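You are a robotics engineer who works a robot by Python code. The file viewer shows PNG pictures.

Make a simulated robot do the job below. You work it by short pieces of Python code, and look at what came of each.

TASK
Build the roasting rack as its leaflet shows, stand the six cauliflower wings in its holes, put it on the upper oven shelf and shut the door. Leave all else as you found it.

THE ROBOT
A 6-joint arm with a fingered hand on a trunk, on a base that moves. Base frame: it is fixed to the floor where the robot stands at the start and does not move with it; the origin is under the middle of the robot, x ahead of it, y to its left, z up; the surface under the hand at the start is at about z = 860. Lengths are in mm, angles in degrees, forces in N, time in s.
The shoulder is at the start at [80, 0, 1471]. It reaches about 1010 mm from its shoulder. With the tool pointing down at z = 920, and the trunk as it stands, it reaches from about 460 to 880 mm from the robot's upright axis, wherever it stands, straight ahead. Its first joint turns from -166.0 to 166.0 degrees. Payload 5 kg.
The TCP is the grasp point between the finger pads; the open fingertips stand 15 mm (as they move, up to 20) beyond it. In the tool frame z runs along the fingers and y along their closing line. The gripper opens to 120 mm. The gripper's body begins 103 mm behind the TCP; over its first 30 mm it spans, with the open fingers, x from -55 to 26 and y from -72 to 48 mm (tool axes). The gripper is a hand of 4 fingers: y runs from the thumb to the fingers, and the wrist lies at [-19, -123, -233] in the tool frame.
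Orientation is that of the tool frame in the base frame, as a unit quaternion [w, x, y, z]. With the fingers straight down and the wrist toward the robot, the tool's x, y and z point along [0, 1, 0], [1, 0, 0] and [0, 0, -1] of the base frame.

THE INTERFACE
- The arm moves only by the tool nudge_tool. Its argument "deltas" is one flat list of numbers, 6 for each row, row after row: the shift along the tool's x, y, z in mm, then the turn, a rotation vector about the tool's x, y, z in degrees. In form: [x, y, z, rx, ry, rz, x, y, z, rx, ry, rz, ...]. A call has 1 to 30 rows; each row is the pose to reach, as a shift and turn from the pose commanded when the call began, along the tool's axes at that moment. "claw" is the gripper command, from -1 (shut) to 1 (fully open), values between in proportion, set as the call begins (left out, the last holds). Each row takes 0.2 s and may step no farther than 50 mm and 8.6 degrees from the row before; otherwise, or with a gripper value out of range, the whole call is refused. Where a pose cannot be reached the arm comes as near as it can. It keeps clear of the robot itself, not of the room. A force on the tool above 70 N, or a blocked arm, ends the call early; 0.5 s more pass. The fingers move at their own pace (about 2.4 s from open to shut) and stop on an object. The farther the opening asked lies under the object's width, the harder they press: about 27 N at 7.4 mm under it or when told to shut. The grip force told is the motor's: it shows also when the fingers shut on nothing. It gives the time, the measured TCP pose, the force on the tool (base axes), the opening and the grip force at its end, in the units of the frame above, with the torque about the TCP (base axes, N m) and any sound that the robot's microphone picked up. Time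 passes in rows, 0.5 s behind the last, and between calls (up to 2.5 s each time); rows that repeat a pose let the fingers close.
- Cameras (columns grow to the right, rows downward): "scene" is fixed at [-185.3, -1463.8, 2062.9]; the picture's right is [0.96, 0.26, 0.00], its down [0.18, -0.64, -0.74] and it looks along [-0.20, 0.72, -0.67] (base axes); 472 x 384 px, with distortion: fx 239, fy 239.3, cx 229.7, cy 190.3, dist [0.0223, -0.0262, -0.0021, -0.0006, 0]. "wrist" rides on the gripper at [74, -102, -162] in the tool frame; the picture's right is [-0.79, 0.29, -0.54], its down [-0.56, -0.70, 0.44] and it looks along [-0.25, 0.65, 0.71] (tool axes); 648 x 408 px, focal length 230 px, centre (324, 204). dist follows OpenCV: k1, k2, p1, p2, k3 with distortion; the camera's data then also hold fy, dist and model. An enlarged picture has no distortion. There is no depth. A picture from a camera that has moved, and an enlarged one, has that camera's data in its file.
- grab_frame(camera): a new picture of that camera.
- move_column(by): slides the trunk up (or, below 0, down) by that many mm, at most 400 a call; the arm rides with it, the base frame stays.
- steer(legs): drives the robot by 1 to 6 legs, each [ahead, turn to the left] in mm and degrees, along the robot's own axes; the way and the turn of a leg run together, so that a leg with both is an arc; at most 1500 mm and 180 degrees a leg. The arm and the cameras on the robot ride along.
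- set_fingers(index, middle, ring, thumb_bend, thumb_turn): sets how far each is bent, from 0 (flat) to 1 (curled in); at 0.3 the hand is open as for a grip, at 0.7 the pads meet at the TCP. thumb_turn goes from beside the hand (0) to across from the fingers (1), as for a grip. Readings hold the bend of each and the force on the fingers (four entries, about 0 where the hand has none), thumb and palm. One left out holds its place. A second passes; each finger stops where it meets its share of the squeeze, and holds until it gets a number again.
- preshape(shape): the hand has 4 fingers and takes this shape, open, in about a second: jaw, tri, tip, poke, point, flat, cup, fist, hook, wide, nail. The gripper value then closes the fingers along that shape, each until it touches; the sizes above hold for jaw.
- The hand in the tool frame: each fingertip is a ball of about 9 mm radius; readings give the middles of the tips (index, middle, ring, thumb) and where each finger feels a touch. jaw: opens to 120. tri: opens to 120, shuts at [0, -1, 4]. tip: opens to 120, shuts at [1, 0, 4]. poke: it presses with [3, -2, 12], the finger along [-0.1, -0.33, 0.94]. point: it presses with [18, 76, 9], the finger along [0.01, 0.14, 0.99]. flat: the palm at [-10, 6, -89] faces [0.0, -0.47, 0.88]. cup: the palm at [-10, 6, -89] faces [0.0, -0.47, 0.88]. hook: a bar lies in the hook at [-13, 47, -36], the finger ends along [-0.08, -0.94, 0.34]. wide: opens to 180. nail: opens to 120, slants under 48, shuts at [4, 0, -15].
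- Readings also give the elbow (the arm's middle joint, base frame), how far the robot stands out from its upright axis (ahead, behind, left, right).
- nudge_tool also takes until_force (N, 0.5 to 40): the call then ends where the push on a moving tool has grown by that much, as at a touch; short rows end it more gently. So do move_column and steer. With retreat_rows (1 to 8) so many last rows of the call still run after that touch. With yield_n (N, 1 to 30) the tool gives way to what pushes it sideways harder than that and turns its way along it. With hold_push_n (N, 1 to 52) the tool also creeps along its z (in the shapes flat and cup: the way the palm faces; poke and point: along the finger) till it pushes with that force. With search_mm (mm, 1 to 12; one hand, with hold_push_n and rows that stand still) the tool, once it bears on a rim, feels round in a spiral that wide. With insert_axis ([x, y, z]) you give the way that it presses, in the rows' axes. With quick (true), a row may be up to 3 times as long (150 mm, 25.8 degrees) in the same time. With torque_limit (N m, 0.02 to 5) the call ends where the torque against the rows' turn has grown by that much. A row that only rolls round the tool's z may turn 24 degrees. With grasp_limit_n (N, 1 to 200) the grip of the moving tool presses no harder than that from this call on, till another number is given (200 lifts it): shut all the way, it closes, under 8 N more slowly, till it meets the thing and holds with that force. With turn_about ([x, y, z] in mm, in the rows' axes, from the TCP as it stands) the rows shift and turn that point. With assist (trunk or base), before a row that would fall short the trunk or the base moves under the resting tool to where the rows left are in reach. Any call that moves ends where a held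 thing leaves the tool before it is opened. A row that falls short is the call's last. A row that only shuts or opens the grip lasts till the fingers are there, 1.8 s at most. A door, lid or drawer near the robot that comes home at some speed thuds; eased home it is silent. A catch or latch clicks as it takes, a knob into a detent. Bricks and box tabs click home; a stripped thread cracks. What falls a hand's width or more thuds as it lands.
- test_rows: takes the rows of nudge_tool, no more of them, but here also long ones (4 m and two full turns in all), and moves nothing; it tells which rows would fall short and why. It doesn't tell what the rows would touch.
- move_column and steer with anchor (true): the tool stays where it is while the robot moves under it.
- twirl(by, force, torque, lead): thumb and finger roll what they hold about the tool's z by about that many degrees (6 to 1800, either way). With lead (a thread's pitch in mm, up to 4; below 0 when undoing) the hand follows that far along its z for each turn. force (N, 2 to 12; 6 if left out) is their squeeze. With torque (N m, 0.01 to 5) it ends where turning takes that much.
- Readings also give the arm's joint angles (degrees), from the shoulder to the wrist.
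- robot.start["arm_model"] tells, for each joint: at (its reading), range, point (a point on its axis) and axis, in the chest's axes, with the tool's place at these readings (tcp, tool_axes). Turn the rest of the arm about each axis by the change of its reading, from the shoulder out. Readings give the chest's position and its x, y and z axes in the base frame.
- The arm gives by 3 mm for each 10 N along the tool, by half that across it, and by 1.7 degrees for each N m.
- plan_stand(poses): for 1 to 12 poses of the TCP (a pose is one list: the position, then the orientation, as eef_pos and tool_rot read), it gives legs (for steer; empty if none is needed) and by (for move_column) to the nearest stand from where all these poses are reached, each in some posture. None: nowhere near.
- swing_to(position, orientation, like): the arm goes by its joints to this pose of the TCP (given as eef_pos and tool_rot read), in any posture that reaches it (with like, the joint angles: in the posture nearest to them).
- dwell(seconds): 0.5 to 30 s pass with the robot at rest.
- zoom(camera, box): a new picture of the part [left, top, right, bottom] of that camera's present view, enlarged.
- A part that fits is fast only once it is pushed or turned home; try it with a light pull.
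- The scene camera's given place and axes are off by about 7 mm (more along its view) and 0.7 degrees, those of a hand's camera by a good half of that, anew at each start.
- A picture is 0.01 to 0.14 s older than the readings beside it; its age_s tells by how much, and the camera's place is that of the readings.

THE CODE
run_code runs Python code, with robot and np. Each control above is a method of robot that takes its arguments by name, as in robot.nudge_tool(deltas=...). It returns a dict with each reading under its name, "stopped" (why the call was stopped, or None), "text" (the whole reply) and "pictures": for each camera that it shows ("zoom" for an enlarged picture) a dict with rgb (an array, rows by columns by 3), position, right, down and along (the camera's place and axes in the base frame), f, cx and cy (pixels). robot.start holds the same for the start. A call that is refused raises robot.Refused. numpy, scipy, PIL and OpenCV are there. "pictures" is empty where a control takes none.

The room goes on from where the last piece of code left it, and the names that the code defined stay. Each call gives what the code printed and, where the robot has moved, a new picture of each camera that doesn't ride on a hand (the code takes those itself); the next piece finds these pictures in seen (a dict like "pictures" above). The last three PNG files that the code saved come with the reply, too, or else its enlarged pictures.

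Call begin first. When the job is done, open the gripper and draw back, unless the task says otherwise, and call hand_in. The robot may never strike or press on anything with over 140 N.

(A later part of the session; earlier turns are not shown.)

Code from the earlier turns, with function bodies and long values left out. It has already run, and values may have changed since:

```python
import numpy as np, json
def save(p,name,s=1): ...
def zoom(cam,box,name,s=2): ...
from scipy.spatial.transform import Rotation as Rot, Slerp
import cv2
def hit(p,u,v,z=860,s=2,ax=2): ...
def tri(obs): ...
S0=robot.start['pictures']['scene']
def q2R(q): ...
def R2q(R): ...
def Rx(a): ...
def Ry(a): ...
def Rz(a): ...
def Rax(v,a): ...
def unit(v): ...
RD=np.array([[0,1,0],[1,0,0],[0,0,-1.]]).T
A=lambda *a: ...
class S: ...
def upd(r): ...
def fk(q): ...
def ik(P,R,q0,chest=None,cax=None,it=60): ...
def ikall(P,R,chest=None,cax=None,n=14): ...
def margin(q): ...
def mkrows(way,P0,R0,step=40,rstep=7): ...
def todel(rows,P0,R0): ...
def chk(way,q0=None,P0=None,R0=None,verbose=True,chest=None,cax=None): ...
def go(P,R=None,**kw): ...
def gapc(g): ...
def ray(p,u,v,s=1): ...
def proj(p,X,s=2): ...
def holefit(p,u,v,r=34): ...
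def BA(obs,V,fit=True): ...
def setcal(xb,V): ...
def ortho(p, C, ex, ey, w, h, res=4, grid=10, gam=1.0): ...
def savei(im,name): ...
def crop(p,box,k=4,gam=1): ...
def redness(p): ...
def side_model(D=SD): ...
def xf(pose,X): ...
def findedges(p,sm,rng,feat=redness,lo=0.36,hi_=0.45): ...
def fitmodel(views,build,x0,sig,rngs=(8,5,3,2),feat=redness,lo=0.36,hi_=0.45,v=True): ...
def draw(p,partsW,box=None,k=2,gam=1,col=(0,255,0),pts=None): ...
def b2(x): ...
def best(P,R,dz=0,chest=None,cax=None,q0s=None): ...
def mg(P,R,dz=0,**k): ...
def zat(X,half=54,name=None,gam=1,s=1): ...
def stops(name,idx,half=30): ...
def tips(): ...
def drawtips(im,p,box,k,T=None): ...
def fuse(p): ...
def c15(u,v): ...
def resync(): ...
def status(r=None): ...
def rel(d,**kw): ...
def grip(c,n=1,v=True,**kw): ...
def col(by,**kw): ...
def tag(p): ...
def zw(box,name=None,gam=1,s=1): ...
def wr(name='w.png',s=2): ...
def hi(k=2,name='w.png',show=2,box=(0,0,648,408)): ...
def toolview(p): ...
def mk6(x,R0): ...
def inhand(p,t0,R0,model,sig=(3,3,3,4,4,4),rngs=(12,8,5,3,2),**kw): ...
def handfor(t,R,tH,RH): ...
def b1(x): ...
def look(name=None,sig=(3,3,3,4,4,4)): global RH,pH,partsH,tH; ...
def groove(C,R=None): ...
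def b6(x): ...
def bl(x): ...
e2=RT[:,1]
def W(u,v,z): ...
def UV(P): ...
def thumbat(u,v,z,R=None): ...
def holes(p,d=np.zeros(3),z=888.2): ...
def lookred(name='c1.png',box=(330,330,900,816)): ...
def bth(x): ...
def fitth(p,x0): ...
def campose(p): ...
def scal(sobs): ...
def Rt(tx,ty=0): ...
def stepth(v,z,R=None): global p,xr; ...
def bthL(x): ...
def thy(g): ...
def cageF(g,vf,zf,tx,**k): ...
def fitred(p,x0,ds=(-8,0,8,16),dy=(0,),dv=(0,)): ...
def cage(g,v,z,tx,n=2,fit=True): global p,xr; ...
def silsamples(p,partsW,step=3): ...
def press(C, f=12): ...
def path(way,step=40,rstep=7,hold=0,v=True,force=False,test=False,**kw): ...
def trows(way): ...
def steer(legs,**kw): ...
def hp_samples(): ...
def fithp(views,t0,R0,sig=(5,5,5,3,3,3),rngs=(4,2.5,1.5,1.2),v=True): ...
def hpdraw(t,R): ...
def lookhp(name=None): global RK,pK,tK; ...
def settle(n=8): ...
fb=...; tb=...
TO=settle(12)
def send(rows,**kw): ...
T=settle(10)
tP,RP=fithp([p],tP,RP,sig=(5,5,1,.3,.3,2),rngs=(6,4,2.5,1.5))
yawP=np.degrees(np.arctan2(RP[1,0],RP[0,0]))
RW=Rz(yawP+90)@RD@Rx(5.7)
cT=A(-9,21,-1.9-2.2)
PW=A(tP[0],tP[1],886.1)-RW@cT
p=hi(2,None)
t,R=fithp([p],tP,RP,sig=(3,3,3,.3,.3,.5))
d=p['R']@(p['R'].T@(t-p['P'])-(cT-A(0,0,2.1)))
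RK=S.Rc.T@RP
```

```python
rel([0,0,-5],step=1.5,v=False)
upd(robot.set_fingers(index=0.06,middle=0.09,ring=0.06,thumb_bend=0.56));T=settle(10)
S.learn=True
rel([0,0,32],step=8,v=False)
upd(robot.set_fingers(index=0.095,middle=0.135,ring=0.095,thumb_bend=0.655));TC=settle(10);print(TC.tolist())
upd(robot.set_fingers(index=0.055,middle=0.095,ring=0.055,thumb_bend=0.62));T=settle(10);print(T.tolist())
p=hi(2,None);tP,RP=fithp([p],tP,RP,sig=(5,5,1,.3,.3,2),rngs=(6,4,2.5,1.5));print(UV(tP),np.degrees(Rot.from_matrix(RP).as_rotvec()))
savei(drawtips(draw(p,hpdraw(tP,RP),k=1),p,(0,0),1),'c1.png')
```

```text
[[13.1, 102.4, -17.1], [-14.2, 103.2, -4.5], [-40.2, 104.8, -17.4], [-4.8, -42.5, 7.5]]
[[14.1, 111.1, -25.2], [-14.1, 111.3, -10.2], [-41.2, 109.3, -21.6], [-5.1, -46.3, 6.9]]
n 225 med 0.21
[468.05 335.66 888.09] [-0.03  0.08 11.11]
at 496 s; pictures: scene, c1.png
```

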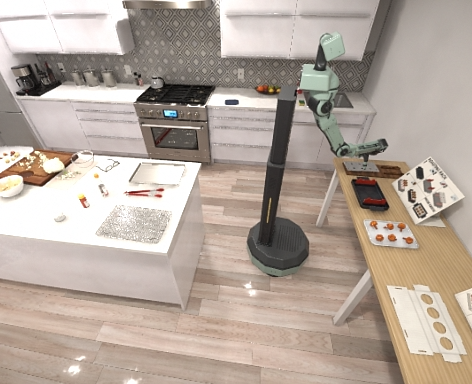

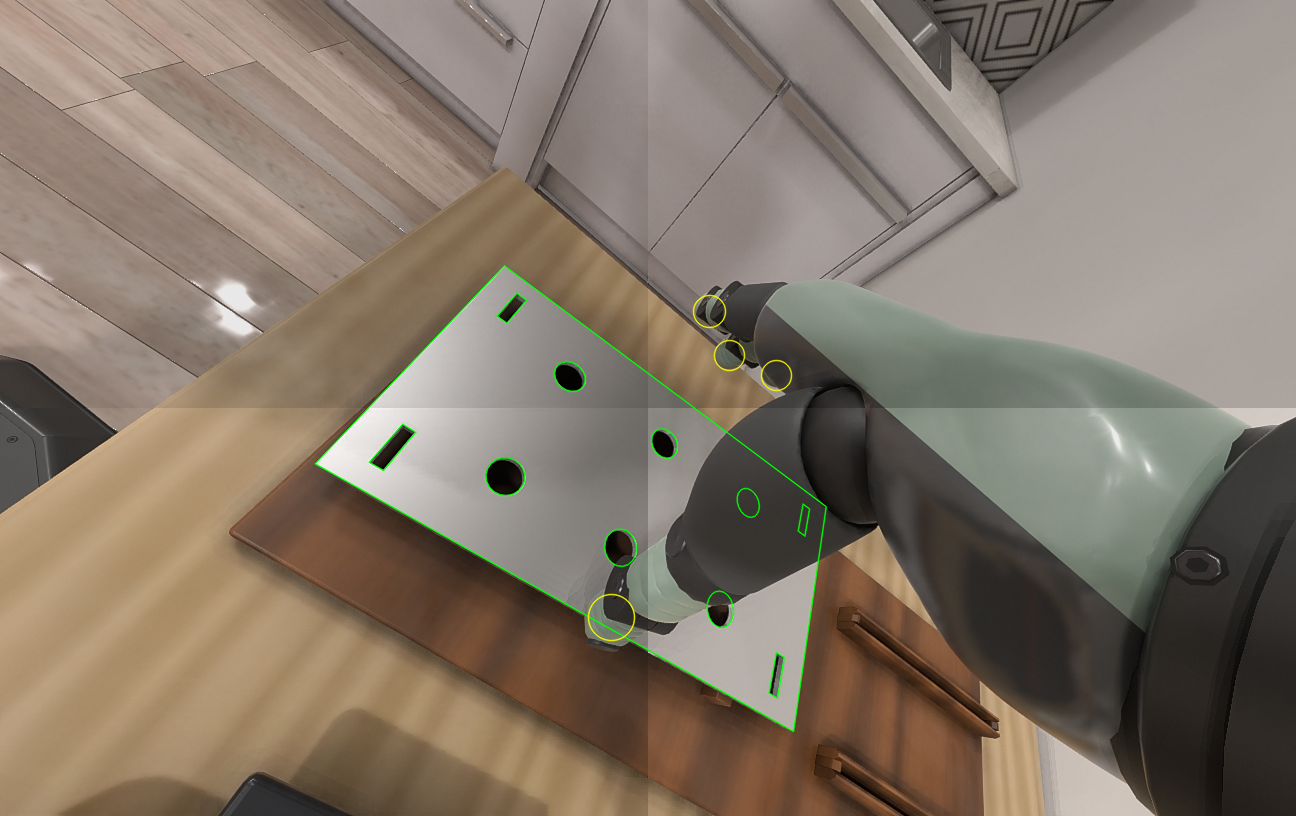

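```python
yawP=np.degrees(np.arctan2(RP[1,0],RP[0,0]))
RW=Rz(yawP+90)@RD@Rx(9.6)
nT=Rx(-9.6)@A(0,0,1)
cT=A(-7.5,30.8,-4.9)-2.0*nT
PW=A(tP[0],tP[1],886.1)-RW@cT
go(PW+A(0,0,22)-e2*1.5,RW,step=8,v=False)
go(PW+A(0,0,3)-e2*1.5,RW,step=3,hold=1,until_force=3)
p=hi(2,None);t,R=fithp([p],tP,RP,sig=(3,3,3,.3,.3,.5))
S.learn=False
d=p['R']@(p['R'].T@(t-p['P'])-(cT-2.1*nT));print(d)
rel(d,step=1,until_force=2.5);print(S.r.get('touch'))
upd(robot.nudge_tool(deltas=[0.]*6,grasp_limit_n=200))
upd(robot.set_fingers(index=0.108,middle=0.148,ring=0.108,thumb_bend=0.675));print(S.r['finger forces'],S.r['fingertips'])
for k in range(3):
    upd(robot.dwell(seconds=1));print(S.r['finger forces'],S.r['fingertips'],S.r.get('touch'),S.r['mean force'],S.r['wrist_torque'])
tK=S.Rc.T@(tP-S.Pc);RK=S.Rc.T@RP;RK0=RK.copy();lookhp('c1.png')
```

```text
t 498.9 P [416.5 364.9 887.4] err [ 0.86  0.9  -0.01] [0.01 0.26 0.16] F [-0.4 -0.1  0.1] T [-0.04, 0.01, 0.05] gap 149.0 grip 0.1 q [-30.  31.   0.  58.  26. -80. -74.] stop None {}
n 200 med 0.2
[-0.23  1.58 -3.15]
t 500.2 P [415.8 365.4 885.5] err [ 0.17 -0.41  1.25] [0.01 0.18 0.11] F [ 0.9  0.9 -0.4] T [-0.04, 0.0, -0.01] gap 148.1 grip 0.1 q [-30.  31.   0.  57.  26. -80. -74.] stop None {}
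None
[0.0, 6.8, 0.0, 0.0, 5.3, 0.1] [[13.6, 106.9, -20.3], [-14.3, 103.9, -4.4], [-39.8, 103.1, -16.6], [1.9, -45.1, 6.3]]
[0.2, 7.1, 0.0, 0.1, 5.8, 0.1] [[13.2, 106.2, -17.8], [-14.3, 103.9, -4.4], [-39.8, 103.1, -16.6], [3.0, -44.7, 7.2]] [None, [-14.2, 94.1, -16.5], None, [3.5, -36.2, 2.4]] [0.33, 1.07, 3.24] [0.3, 0.03, 0.14]
[0.1, 7.1, 0.1, 0.2, 5.7, 0.0] [[13.2, 106.2, -17.8], [-14.3, 103.9, -4.4], [-39.8, 103.1, -16.6], [3.0, -44.7, 7.2]] [None, [-13.4, 94.3, -16.0], None, [3.7, -36.0, 2.6]] [0.37, 1.13, 3.26] [0.27, 0.02, 0.13]
[0.2, 7.2, 0.0, 0.0, 5.7, 0.1] [[13.2, 106.2, -17.8], [-14.3, 103.9, -4.4], [-39.8, 103.1, -16.6], [3.0, -44.7, 7.2]] [None, [-13.4, 93.7, -16.6], None, [3.3, -35.7, 3.1]] [0.29, 0.46, 3.35] [0.29, 0.0, 0.2]
505.2 in tool [-4.94 29.16 -7.07] rot [-0.56  0.52 -2.8 ] [0.2, 7.2, 0.0, 0.0, 5.7, 0.1] 6.4 137.6
at 505 s; pictures: scene, c1.png
```

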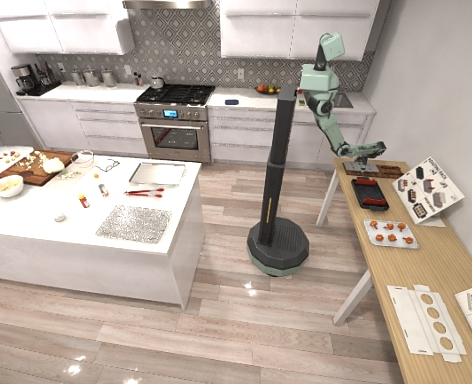

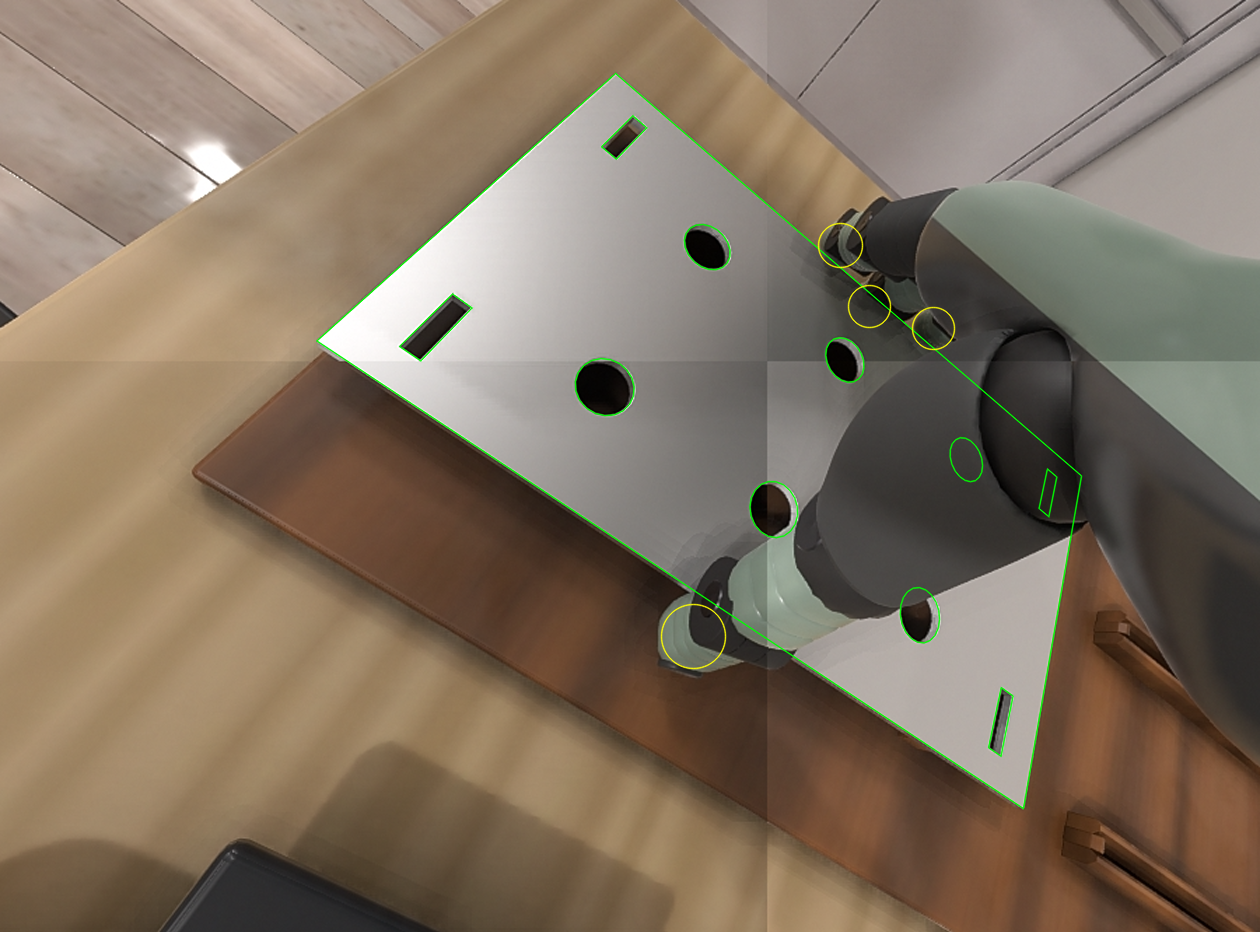

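```python
import inspect
r=robot.dwell(seconds=0.5)
print(r['text'])
```

```text
t: 505.7
eef_pos: [414.7, 367.1, 885.9]
tool_rot: [0.013, -0.098, 0.992, -0.078]
ft_force: [0.8, 1.4, 3.1]
mean force: [0.54, 0.88, 3.25]
wrist_torque: [0.3, 0.01, 0.14]
finger_gap: 137.6
grip_force: 6.7
shape: fingers
bend: [0.06, 0.13, 0.1, 0.11, 1.0]
finger forces: [0.2, 7.0, 0.0, 0.1, 5.8, 0.1]
fingertips: [[13.2, 106.2, -17.8], [-14.3, 103.9, -4.4], [-39.8, 103.1, -16.6], [3.0, -44.7, 7.2]]
touch: [-, [-14.1, 94.6, -16.5], -, [2.9, -36.1, 3.2]]
joint angles: [-29.8, 30.3, 0.0, 57.7, 26.7, -79.3, -74.6]
elbow: [156.0, 118.0, 1184.6]
trunk travel left (down, up): [-795.0, 45.0]
robot x, y, heading: [-129.3, -0.6, -0.0]
stands out: [635.0, 296.0, 489.0, 338.0]
chest position: [-130.4, -0.9, 1517.5]
chest axes: [[1.0, -0.0002, 0.0002], [0.0002, 1.0, 0.0], [-0.0002, 0.0, 1.0]]
at 506 s; pictures: scene
```

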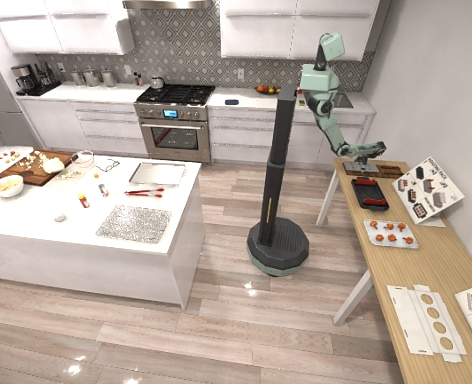

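```python
upd(r)
lookhp('a.png')
p=hi(2,'b.png')
z=zoom('scene',(325,130,425,211),'c.png',2)
print(S.Pc,S.P)
print(tips())
```

```text
505.7 in tool [-4.95 29.15 -7.07] rot [-0.55  0.53 -2.79] [0.2, 7.0, 0.0, 0.1, 5.8, 0.1] 6.7 137.6
[415.63 365.81 884.25] [414.7 367.1 885.9]
[[380.59 470.08 886.63]
 [408.55 471.22 874.05]
 [433.2  477.31 886.49]
 [420.66 322.12 885.79]]
at 506 s; pictures: a.png, b.png, c.png
```

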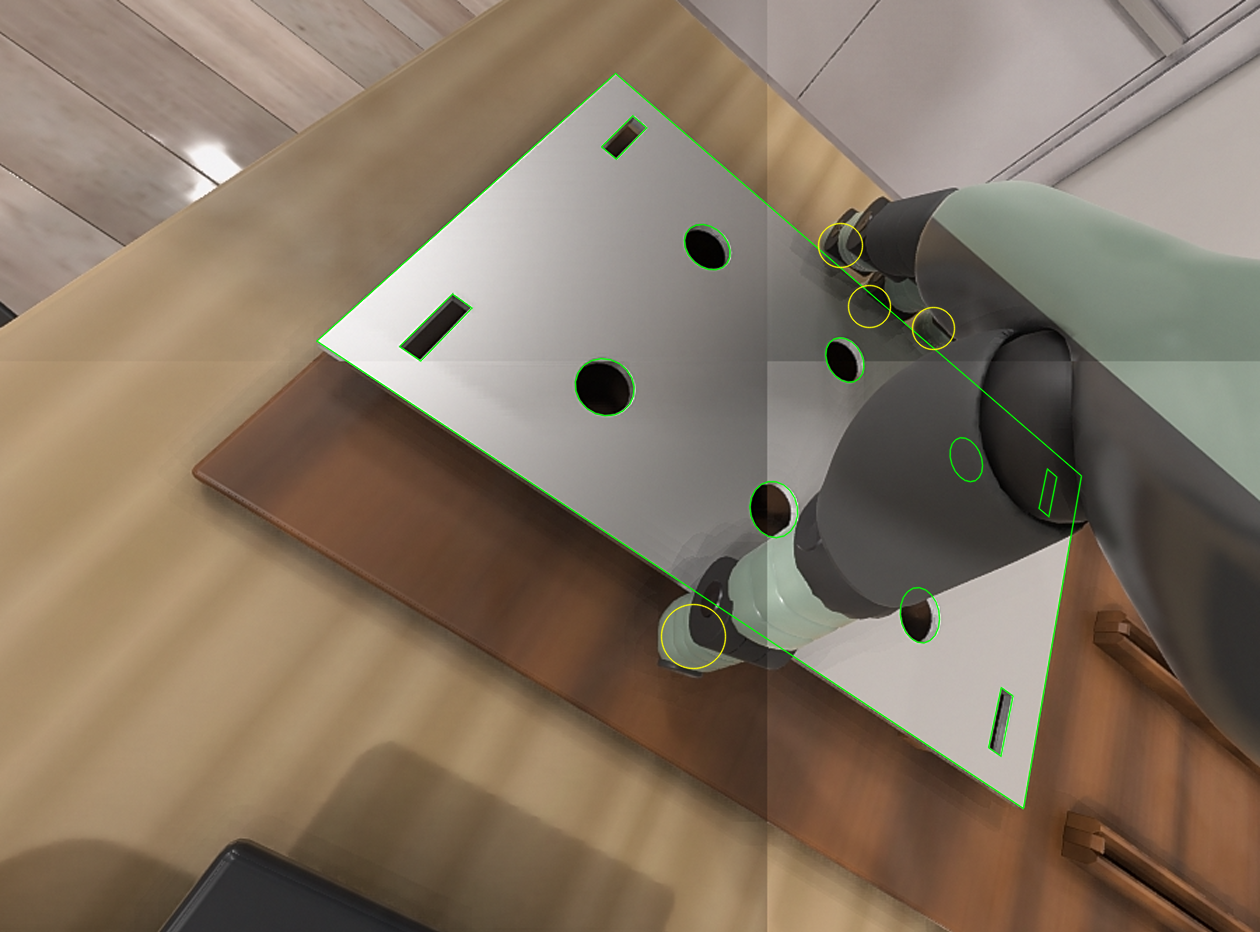

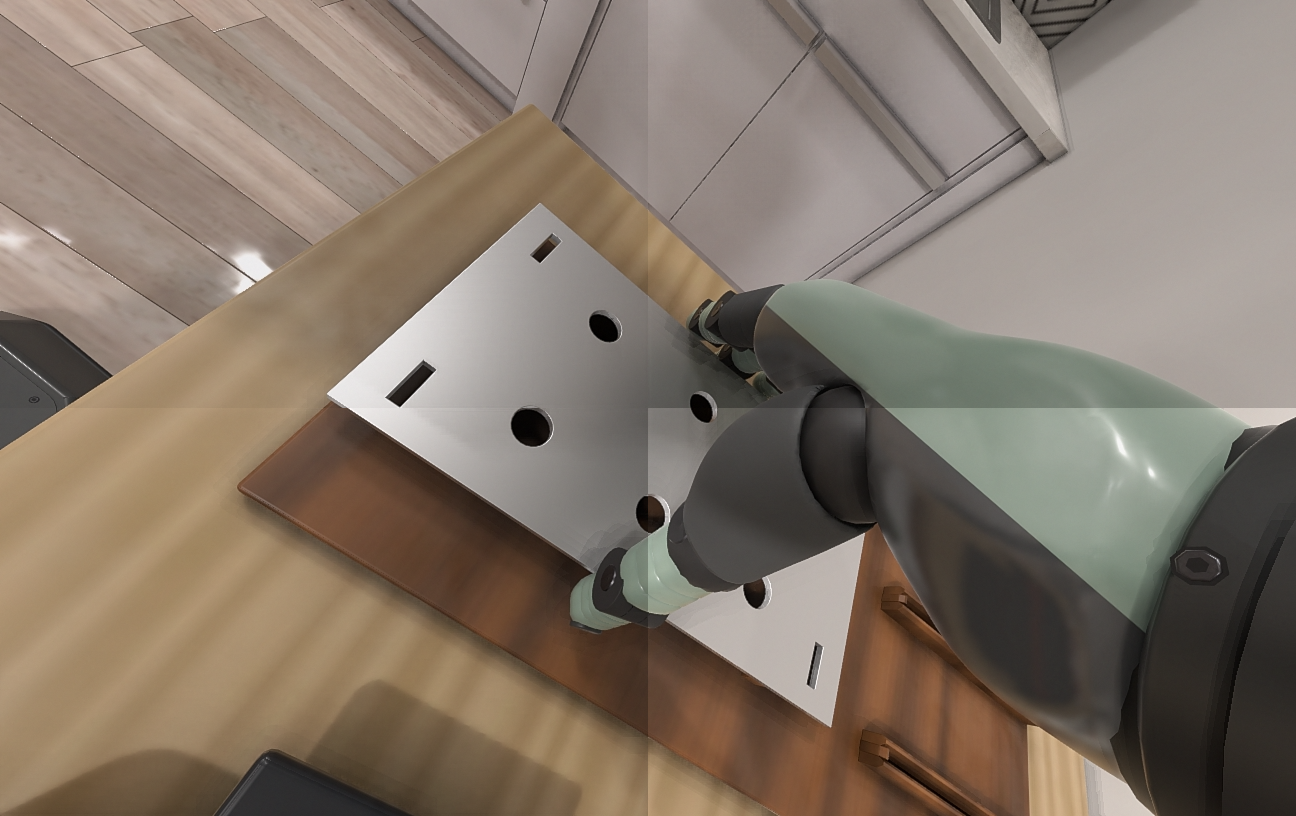

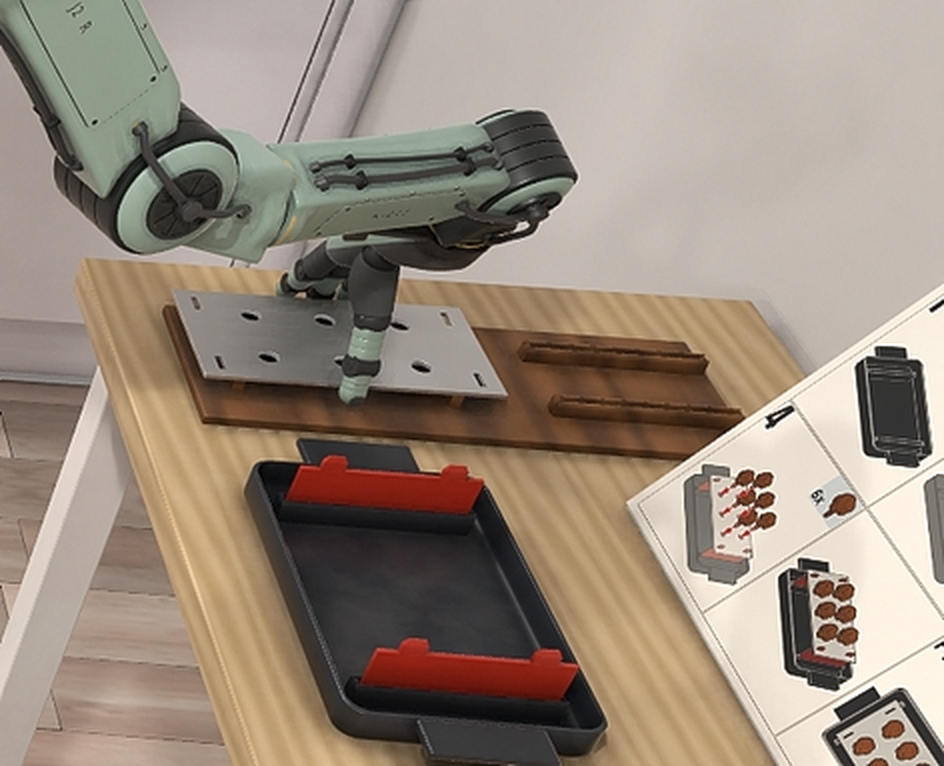

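```python
r=upd(robot.set_fingers(index=0.16,middle=0.17,ring=0.16,thumb_bend=0.71))
T=settle();r=S.r
print(T,r['finger forces'],r['touch'],r['mean force'],r['grip_force'],r['bend'])
lookhp('a.png')
print(tips())
```

```text
[[ 10.7  93.4  -8.2]
 [-15.6  95.7  -8.1]
 [-38.   93.9  -9.3]
 [-11.7 -68.7   0.5]] [0.2, 2.4, 0.1, 0.1, 0.0, 0.0] [None, [-14.1, 97.1, -0.6], None, None] [-0.12, 0.99, 2.46] 1.4 [0.16, 0.17, 0.16, 0.22, 1.0]
514.0 in tool [-7.9  28.49 -7.15] rot [-0.48  0.38  0.72] [0.2, 2.4, 0.1, 0.1, 0.0, 0.0] 1.4 148.5
[[387.76 455.62 878.18]
 [413.14 462.89 877.89]
 [435.42 465.64 879.51]
 [440.67 301.5  895.5 ]]
at 514 s; pictures: scene, a.png
```

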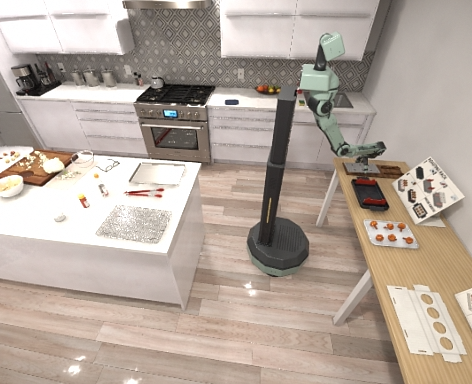

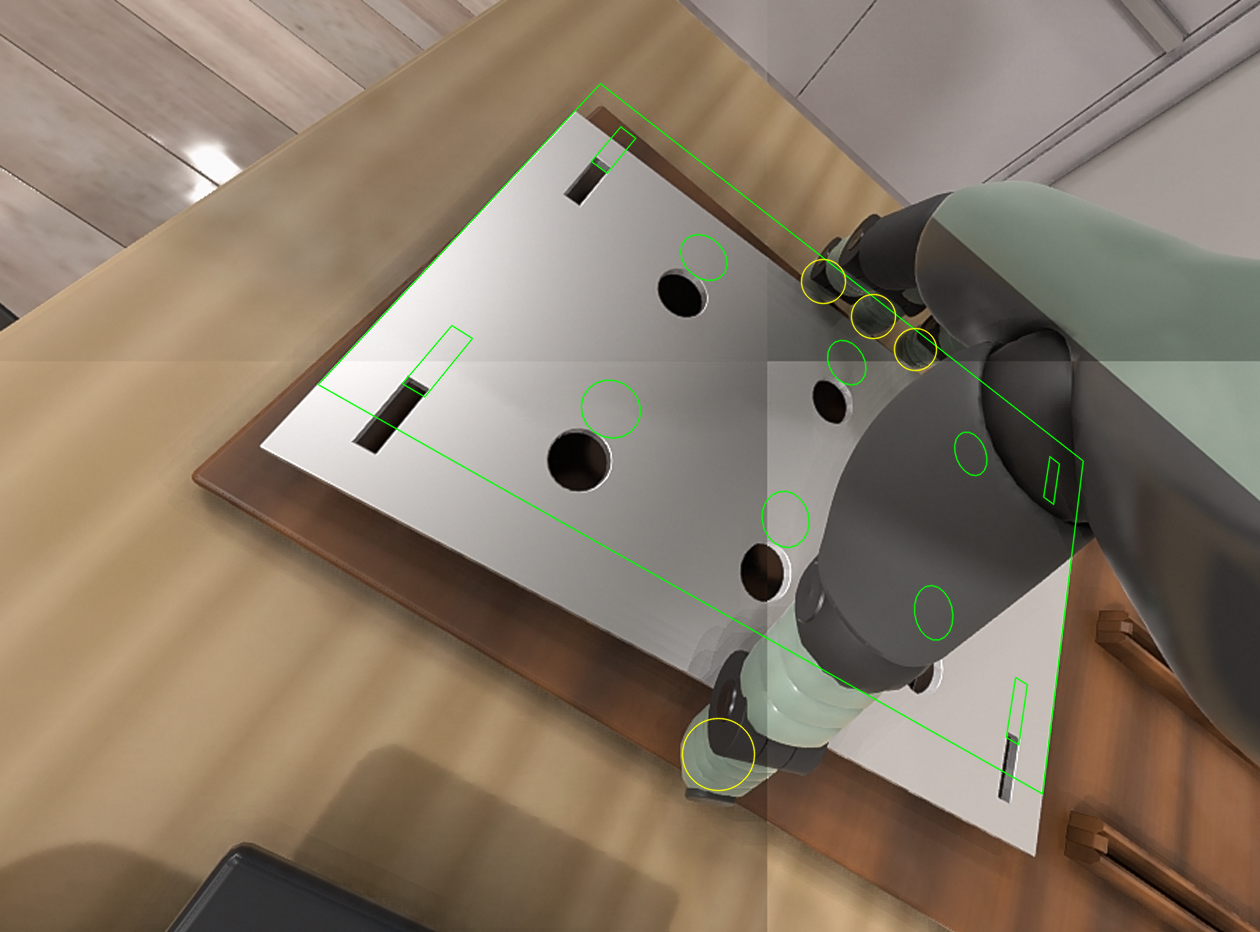

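```python
r=upd(robot.set_fingers(index=0.13,middle=0.13,ring=0.13));settle()
print(S.r['fingertips'],S.r['finger forces'],S.r['bend'])
resync();rel((0,0,60),step=15)
def ft(): 
    r=S.r;print(r['t'],r['bend'],r['fingertips'],r['finger forces'],r['finger_gap'])
ft()
for b in (0.3,0.4,0.5,0.5):
    upd(robot.set_fingers(thumb_bend=b,thumb_turn=1));ft();settle();ft()
```

```text
[[11.6, 98.2, -10.7], [-14.2, 105.1, -4.9], [-39.6, 98.0, -11.9], [-11.7, -68.3, 1.3]] [0.0, 0.2, 0.1, 0.0, 0.0, 0.0] [0.13, 0.13, 0.13, 0.22, 1.0]
t 519.3 P [415.3 366.8 943.9] err [-0.3  0.3 -1.1] [ 0.13 -0.11 -0.1 ] F [-0.8  0.5 -0.1] T [-0.02, 0.01, -0.03] gap 152.6 grip 0.0 q [-30.  30.   0.  69.  26. -89. -70.] stop None {}
519.3 [0.13, 0.13, 0.13, 0.22, 1.0] [[11.6, 98.2, -10.7], [-14.2, 105.1, -4.9], [-39.6, 98.0, -11.9], [-11.7, -68.3, 1.3]] [0.0, 0.0, 0.1, 0.0, 0.1, 0.0] 152.6
520.2 [0.13, 0.13, 0.13, 0.26, 0.98] [[11.6, 98.2, -10.7], [-14.2, 105.1, -4.9], [-39.6, 98.0, -11.9], [0.1, -70.0, 2.5]] [0.0, 0.0, 0.0, 0.0, 0.1, 0.0] 152.7
522.2 [0.13, 0.13, 0.13, 0.25, 0.98] [[11.6, 98.2, -10.7], [-14.2, 105.1, -4.9], [-39.6, 98.0, -11.9], [0.1, -70.0, 2.5]] [0.0, 0.1, 0.0, 0.1, 0.0, 0.0] 152.9
523.4 [0.13, 0.13, 0.13, 0.16, 1.0] [[11.6, 98.2, -10.7], [-14.2, 105.1, -4.9], [-39.6, 98.0, -11.9], [-0.7, -66.3, 1.6]] [0.0, 0.1, 0.0, 0.0, 0.1, 0.0] 149.6
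525.4 [0.13, 0.13, 0.13, 0.16, 1.0] [[11.6, 98.2, -10.7], [-14.2, 105.1, -4.9], [-39.6, 98.0, -11.9], [-1.1, -66.9, 2.3]] [0.0, 0.0, 0.0, 0.0, 0.0, 0.1] 149.4
526.6 [0.13, 0.13, 0.13, 0.14, 1.0] [[11.6, 98.2, -10.7], [-14.2, 105.1, -4.9], [-39.6, 98.0, -11.9], [0.7, -60.9, 4.0]] [0.1, 0.1, 0.0, 0.0, 0.1, 0.0] 144.3
528.6 [0.13, 0.13, 0.13, 0.15, 1.0] [[11.6, 98.2, -10.7], [-14.2, 105.1, -4.9], [-39.6, 98.0, -11.9], [-1.4, -60.6, 4.4]] [0.1, 0.0, 0.0, 0.1, 0.0, 0.0] 144.4
529.8 [0.13, 0.13, 0.13, 0.15, 1.0] [[11.6, 98.2, -10.7], [-14.2, 105.1, -4.9], [-39.6, 98.0, -11.9], [-0.1, -61.1, 3.9]] [0.0, 0.1, 0.1, 0.1, 0.0, 0.0] 144.4
531.8 [0.13, 0.13, 0.13, 0.15, 1.0] [[11.6, 98.2, -10.7], [-14.2, 105.1, -4.9], [-39.6, 98.0, -11.9], [-3.3, -60.2, 4.7]] [0.1, 0.1, 0.0, 0.1, 0.0, 0.1] 144.4
at 532 s; pictures: scene
```

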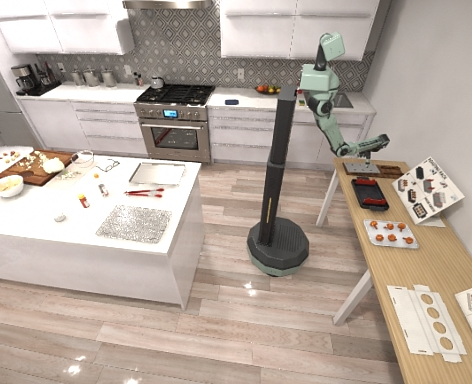

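```python
for b in (0.6,0.65,0.7,0.75,0.8,0.9):
    upd(robot.set_fingers(thumb_bend=b,thumb_turn=1));ft();settle();ft()
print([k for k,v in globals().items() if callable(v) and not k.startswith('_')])
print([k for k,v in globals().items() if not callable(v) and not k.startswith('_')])
```

```text
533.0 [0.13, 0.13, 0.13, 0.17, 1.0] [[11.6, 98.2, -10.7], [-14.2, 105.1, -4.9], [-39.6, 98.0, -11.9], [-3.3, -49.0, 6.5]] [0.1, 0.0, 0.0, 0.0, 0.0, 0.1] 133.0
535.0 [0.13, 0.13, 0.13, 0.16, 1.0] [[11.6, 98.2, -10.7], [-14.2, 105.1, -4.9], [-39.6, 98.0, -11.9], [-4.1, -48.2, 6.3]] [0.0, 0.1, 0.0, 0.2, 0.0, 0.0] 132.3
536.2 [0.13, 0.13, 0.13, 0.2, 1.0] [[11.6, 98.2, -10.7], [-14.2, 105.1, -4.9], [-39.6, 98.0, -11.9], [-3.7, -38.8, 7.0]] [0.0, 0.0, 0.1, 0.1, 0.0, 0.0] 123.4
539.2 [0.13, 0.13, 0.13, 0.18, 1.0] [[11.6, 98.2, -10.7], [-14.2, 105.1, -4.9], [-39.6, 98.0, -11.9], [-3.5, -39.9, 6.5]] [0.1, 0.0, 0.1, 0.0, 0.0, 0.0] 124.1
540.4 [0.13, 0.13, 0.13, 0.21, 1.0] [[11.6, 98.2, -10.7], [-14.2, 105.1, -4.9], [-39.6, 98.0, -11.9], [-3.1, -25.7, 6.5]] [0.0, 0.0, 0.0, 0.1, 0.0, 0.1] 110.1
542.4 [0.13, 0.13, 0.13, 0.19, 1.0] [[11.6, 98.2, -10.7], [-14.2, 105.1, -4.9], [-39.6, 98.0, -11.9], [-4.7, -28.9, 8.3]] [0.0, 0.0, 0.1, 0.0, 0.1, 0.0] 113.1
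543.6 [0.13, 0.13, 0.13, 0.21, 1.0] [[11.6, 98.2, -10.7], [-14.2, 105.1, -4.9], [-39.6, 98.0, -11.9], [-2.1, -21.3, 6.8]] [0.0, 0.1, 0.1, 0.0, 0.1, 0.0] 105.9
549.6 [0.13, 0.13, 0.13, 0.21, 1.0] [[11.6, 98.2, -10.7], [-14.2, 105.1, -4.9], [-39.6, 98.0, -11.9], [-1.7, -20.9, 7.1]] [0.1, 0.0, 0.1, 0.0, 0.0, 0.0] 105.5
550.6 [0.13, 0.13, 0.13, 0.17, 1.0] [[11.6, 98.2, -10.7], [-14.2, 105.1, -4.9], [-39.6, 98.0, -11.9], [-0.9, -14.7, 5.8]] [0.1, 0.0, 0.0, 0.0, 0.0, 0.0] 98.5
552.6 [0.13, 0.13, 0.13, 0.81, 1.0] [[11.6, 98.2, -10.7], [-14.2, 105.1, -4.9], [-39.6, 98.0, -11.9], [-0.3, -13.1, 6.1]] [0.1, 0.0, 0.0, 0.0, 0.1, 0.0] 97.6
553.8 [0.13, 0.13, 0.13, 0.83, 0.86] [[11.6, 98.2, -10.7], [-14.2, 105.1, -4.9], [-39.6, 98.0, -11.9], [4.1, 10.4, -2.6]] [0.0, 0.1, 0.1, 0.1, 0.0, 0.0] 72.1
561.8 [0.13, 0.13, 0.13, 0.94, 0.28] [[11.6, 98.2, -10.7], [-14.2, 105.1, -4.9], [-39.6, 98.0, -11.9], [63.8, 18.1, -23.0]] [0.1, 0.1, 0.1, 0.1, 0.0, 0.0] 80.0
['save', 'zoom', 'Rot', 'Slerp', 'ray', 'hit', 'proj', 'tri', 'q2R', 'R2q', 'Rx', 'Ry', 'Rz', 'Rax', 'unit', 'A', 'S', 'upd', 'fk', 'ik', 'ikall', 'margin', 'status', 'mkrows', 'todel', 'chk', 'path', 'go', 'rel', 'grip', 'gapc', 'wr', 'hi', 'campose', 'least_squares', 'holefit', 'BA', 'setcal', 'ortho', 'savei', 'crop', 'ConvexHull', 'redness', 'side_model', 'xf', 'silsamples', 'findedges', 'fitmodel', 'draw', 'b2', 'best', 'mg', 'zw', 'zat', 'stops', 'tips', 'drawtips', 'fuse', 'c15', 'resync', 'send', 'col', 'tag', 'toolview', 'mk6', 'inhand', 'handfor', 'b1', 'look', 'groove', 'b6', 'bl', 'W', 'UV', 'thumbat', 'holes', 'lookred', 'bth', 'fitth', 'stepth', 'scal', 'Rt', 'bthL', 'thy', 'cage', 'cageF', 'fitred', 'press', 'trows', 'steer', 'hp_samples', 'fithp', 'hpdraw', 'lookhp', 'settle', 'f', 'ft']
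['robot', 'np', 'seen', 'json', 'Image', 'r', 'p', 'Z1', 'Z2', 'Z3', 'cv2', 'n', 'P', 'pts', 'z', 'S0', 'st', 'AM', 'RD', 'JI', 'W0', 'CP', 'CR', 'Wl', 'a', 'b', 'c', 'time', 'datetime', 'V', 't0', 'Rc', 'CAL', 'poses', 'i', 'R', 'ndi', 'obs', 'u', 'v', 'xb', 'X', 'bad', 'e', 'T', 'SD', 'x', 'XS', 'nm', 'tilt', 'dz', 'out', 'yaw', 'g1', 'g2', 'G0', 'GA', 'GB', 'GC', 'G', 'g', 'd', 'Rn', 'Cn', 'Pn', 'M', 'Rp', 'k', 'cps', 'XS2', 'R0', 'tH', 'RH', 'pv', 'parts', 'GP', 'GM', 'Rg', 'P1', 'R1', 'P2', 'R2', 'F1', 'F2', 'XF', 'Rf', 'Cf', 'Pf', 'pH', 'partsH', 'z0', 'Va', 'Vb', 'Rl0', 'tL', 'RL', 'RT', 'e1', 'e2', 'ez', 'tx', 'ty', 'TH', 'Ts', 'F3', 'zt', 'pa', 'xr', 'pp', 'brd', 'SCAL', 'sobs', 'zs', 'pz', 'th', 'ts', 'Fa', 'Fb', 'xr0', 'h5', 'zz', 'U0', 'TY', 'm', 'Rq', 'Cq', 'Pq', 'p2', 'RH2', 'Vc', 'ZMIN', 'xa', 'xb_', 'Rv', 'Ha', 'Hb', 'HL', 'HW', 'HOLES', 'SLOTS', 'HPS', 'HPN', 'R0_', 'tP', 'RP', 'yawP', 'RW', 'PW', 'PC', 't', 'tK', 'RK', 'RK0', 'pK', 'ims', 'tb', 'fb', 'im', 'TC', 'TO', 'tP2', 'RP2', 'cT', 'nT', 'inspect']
at 562 s; pictures: scene
```

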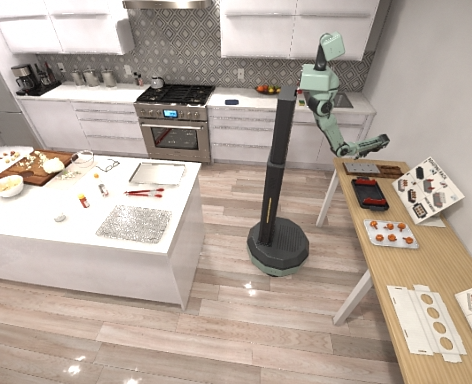

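```python
upd(robot.preshape(shape='wide'));ft()
cam=A(-185.3,-1463.8,2062.9)
Pv=A(430,0,1090);d=unit(Pv-cam)   # tool x along line of sight
zt_=unit(A(0,0,-1)-d*(A(0,0,-1)@d));Rv_=np.c_[d,np.cross(zt_,d),zt_]
print(Rv_,mg(Pv,Rv_))
way=[(A(415,300,1040),S.Rc),(Pv,Rv_)]
print(chk(way),trows(way))
```

```text
562.7 [0.36, 0.36, 0.36, 0.35, 0.97] [[7.1, 60.1, 4.8], [-15.1, 60.2, 4.9], [-34.9, 61.3, 0.3], [2.1, -58.1, 4.3]] [0.0, 0.0, 0.1, 0.0, 0.0, 0.1] 105.4
[[ 0.33  0.92 -0.2 ]
 [ 0.79 -0.39 -0.48]
 [-0.52  0.   -0.85]] 10
chk err 0.0 margin 8 jump 7 [ -19.65   13.77    0.    112.02  -47.8  -105.45    9.62]
(0.013363757578926246, 7.995418016838798, np.float64(7.47839932657827), array([ -19.65,   13.77,    0.  ,  112.02,  -47.8 , -105.45,    9.62])) (True, 'every row is in reach')
at 563 s; pictures: scene
```

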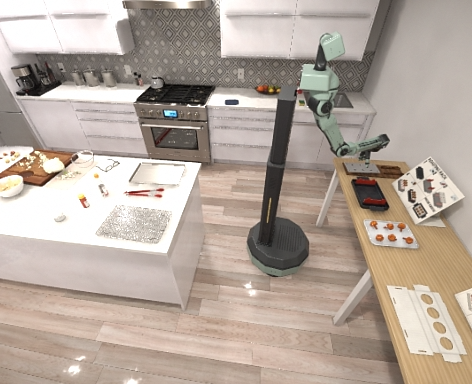

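```python
S.learn=True
path(way)
def prof(name=None,half=40):
    c=proj(S0,(S.P-S.R[:,2]*45)[None],1)[0] if False else None
    p=robot.grab_frame(camera='scene')['pictures']['scene']
    return p
grip(131/90-1,6);ft()
```

```text
t 568.6 P [ 431.    -0.  1091.1] err [ 1.  -0.   1.1] [-0.35 -0.12 -0.11] F [ 0.5  0.2 -0.9] T [-0.02, -0.02, -0.01] gap 179.5 grip 0.0 q [ -20.   14.    0.  112.  -48. -105.   10.] stop None {}
t 571.2 P [ 430.8   -0.5 1090.8] err [ 0.55 -0.5   0.52] [-0.21 -0.02  0.16] F [-0.4 -0.8  0.8] T [0.02, 0.02, -0.03] gap 133.0 grip 0.0 q [ -20.   14.    0.  112.  -48. -105.    9.] stop None {'mean force': [-0.01, -0.06, -0.01]}
571.2 [0.29, 0.28, 0.27, 0.38, 0.98] [[8.4, 74.1, 1.4], [-14.2, 74.1, 2.1], [-35.4, 75.3, -2.5], [-0.3, -74.8, -1.4]] [0.0, 0.0, 0.0, 0.0, 0.0, 0.0] 133.0
at 571 s; pictures: scene
```

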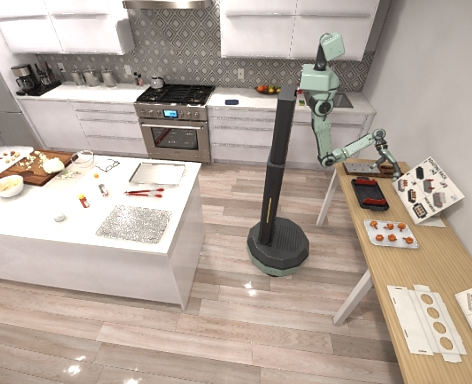

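```python
def prof(x0=0):
    p=robot.zoom(camera='scene',box=[355,140,425,197])['pictures']['zoom']
    im=ortho(p,S.P+S.R@A(x0,0,-50),S.R[:,1],-S.R[:,2],240,170,res=4,grid=10,gam=0.7)
    for t in S.r['fingertips']:
        cv2.circle(im,(int((t[1]+120)*4),int((t[2]+50+85)*4)),36,(255,255,0),1,cv2.LINE_AA)
    return im
savei(prof(),'a.png')
```

```text
at 571 s; pictures: a.png
```

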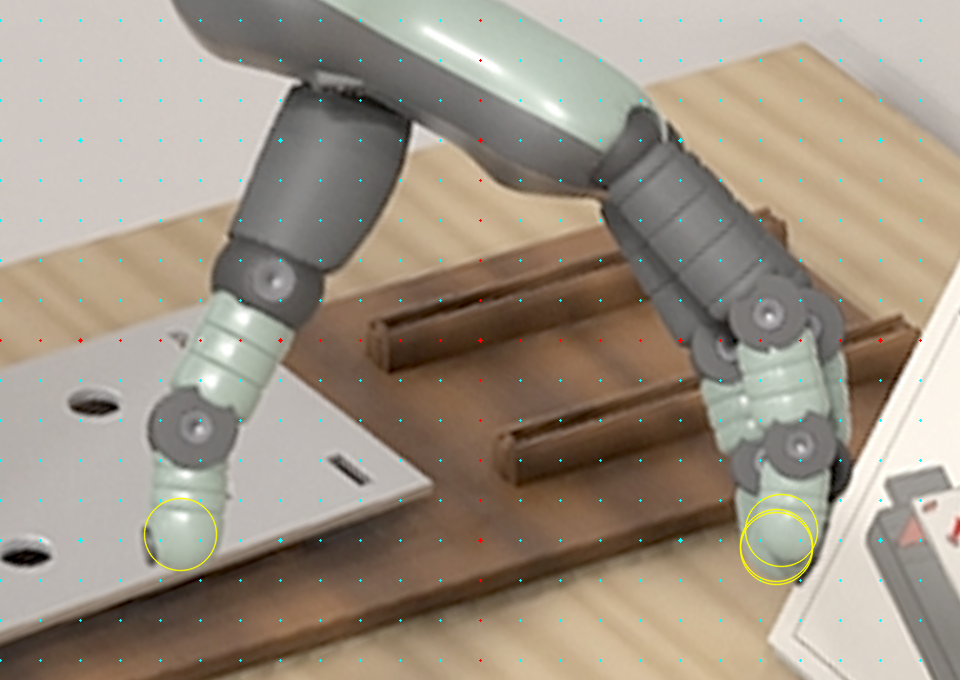

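```python
print(cT,nT,TC,TO,tb,fb,PW)
ims=[]
for g in (150,140,125,115):
    grip(g/90-1,6,v=False);ft();ims.append(cv2.resize(prof(),None,fx=0.66,fy=0.66,interpolation=cv2.INTER_AREA))
savei(np.vstack([np.hstack(ims[:2]),np.hstack(ims[2:])]),'a.png')
grip(133/90-1,6,v=False);ft()
p=hi(2,'b.png',box=(162,150,486,354))
```

```text
[-7.5  30.47 -6.87] [0.   0.17 0.99] [[ 13.1 102.4 -17.1]
 [-14.2 103.2  -4.5]
 [-40.2 104.8 -17.4]
 [ -4.8 -42.5   7.5]] [[ 12.1  97.8 -12.5]
 [-13.9  97.7  -2. ]
 [-39.3  97.6 -11.9]
 [ -0.2 -63.5   2.7]] 0.8 0.03 [415.43 365.49 884.41]
573.0 [0.24, 0.23, 0.22, 0.0, 1.0] [[7.5, 83.6, -6.6], [-13.7, 83.9, -5.0], [-36.2, 83.4, -8.6], [0.4, -84.1, -6.8]] [0.0, 0.1, 0.1, 0.1, 0.0, 0.1] 150.1
575.0 [0.26, 0.26, 0.25, 0.03, 0.99] [[7.5, 78.8, -1.7], [-13.1, 79.1, -0.7], [-35.9, 79.9, -6.1], [-0.2, -78.9, -4.0]] [0.0, 0.1, 0.1, 0.0, 0.0, 0.0] 140.8
577.2 [0.3, 0.29, 0.29, 0.35, 0.97] [[7.6, 71.5, 2.5], [-13.6, 71.8, 3.5], [-35.5, 71.6, -0.6], [0.1, -72.6, 1.4]] [0.0, 0.0, 0.1, 0.1, 0.0, 0.0] 125.4
579.0 [0.31, 0.31, 0.31, 0.24, 0.97] [[8.4, 66.9, 4.5], [-13.7, 66.5, 5.0], [-35.3, 67.3, 0.1], [-0.1, -67.4, 3.0]] [0.0, 0.1, 0.0, 0.0, 0.0, 0.1] 116.2
581.0 [0.28, 0.27, 0.27, 0.38, 0.97] [[8.2, 75.0, -0.8], [-14.2, 74.4, 0.5], [-36.4, 75.9, -3.0], [0.4, -76.1, -0.5]] [0.0, 0.0, 0.0, 0.0, 0.1, 0.0] 132.7
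at 581 s; pictures: scene, a.png, b.png
```

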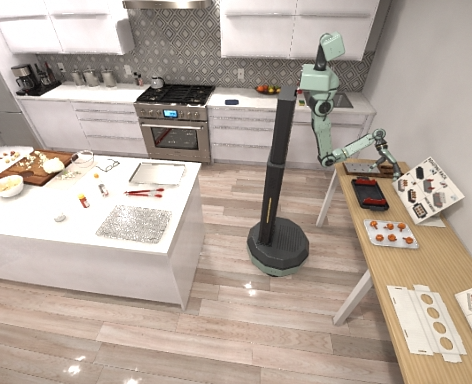

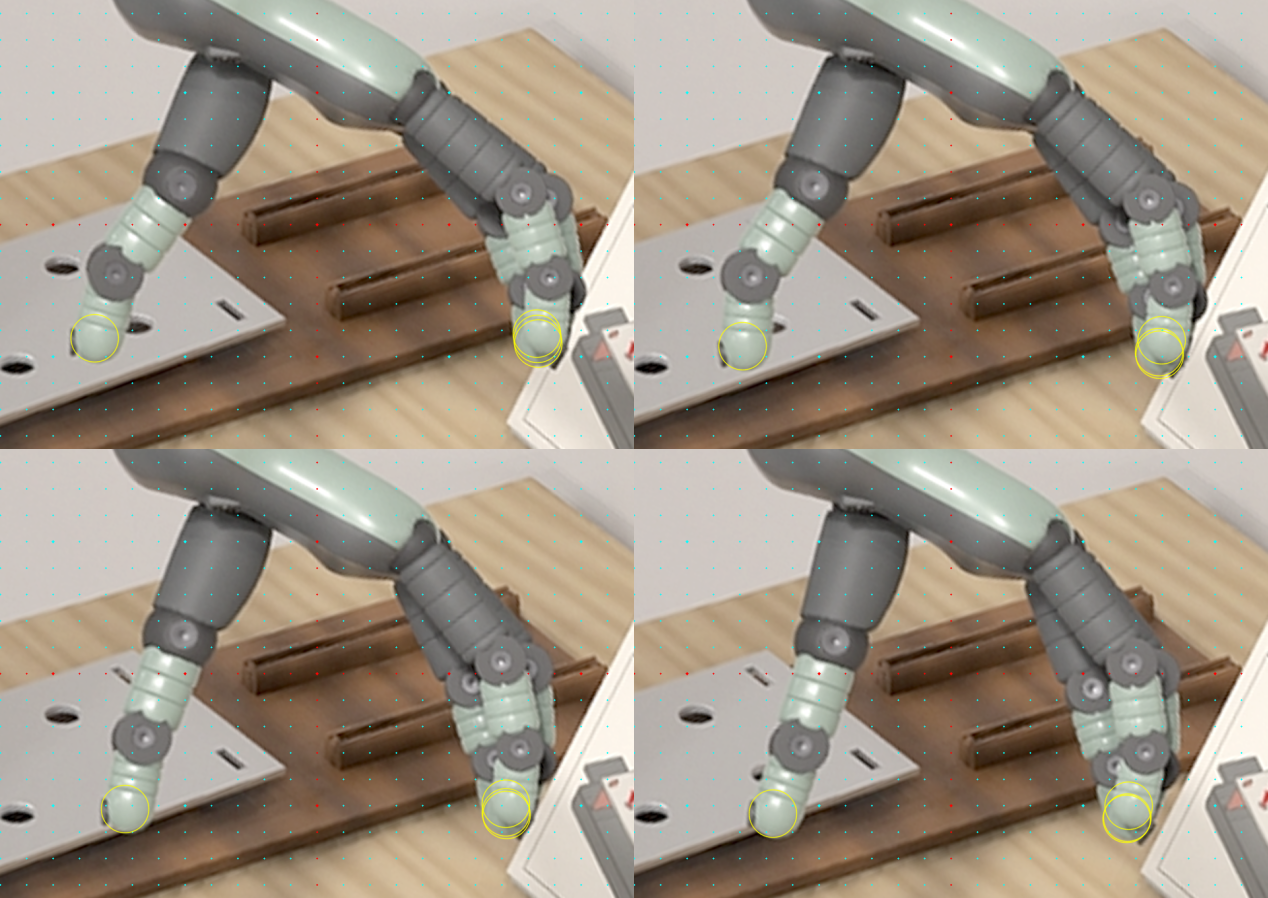

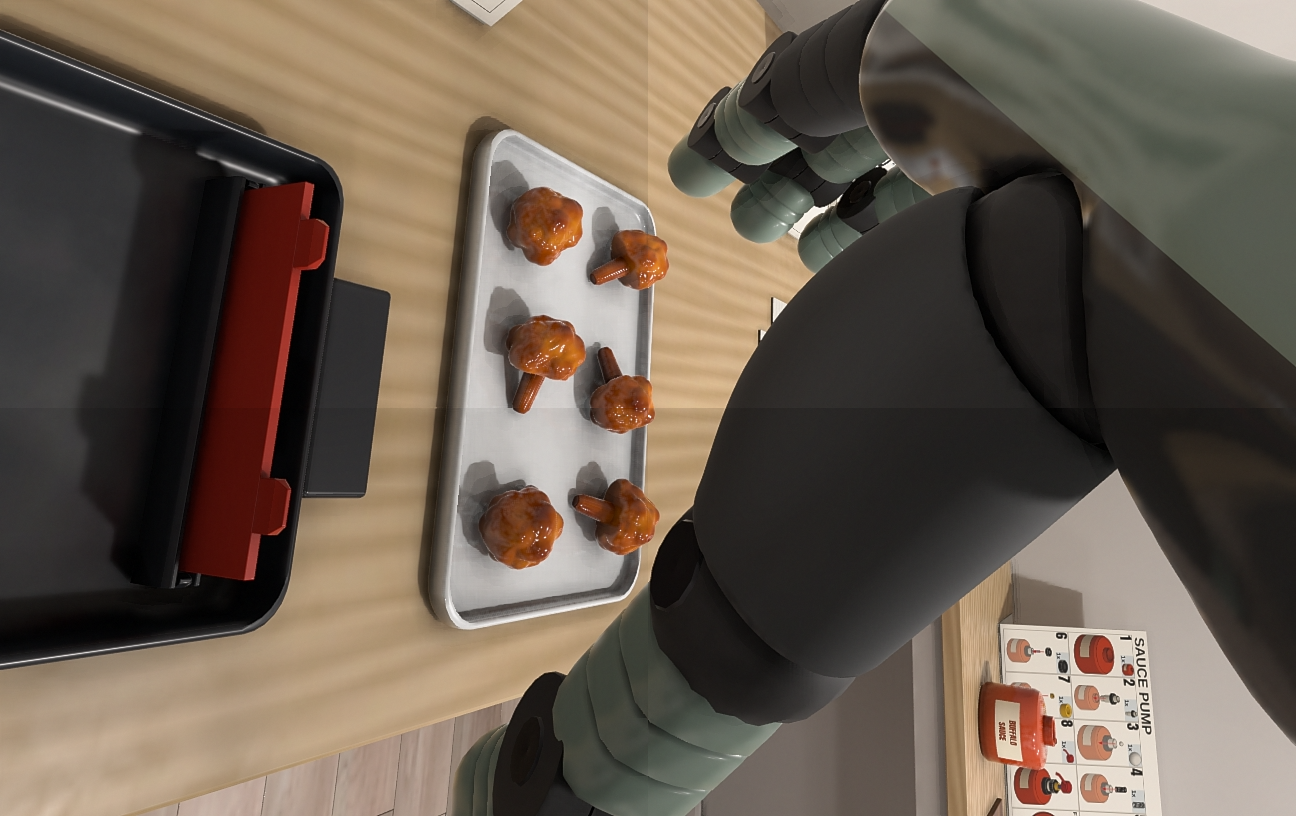

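```python
grip(150/90-1,4,v=False)
Rw=Rz(98)@RD
path([(A(415,250,1040),Rw),(W(465,320,960),Rw)])
p=hi(2,None)
tP0=W(466,320,888.1)
best_=None
tP,RP=fithp([p],tP0,Rz(11)@Rz(-11.1)@RP,sig=(8,8,1,1,1,4),rngs=(8,5,3,2,1.5,1.2))
print(UV(tP),np.degrees(Rot.from_matrix(RP).as_rotvec()))
savei(draw(p,hpdraw(tP,RP),(0,0,1296,816),1),'a.png')
```

```text
t 587.3 P [415.6 382.1 958.4] err [-0.34  0.5  -1.6 ] [-0.24  0.21  0.38] F [0.1 0.1 2. ] T [0.0, 0.0, 0.0] gap 150.1 grip 0.0 q [-28.  28.   0.  71.  35. -86. -69.] stop None {}
n 235 med 0.18
[470.07 316.22 888.41] [-0.   -0.06 11.58]
at 587 s; pictures: scene, a.png
```

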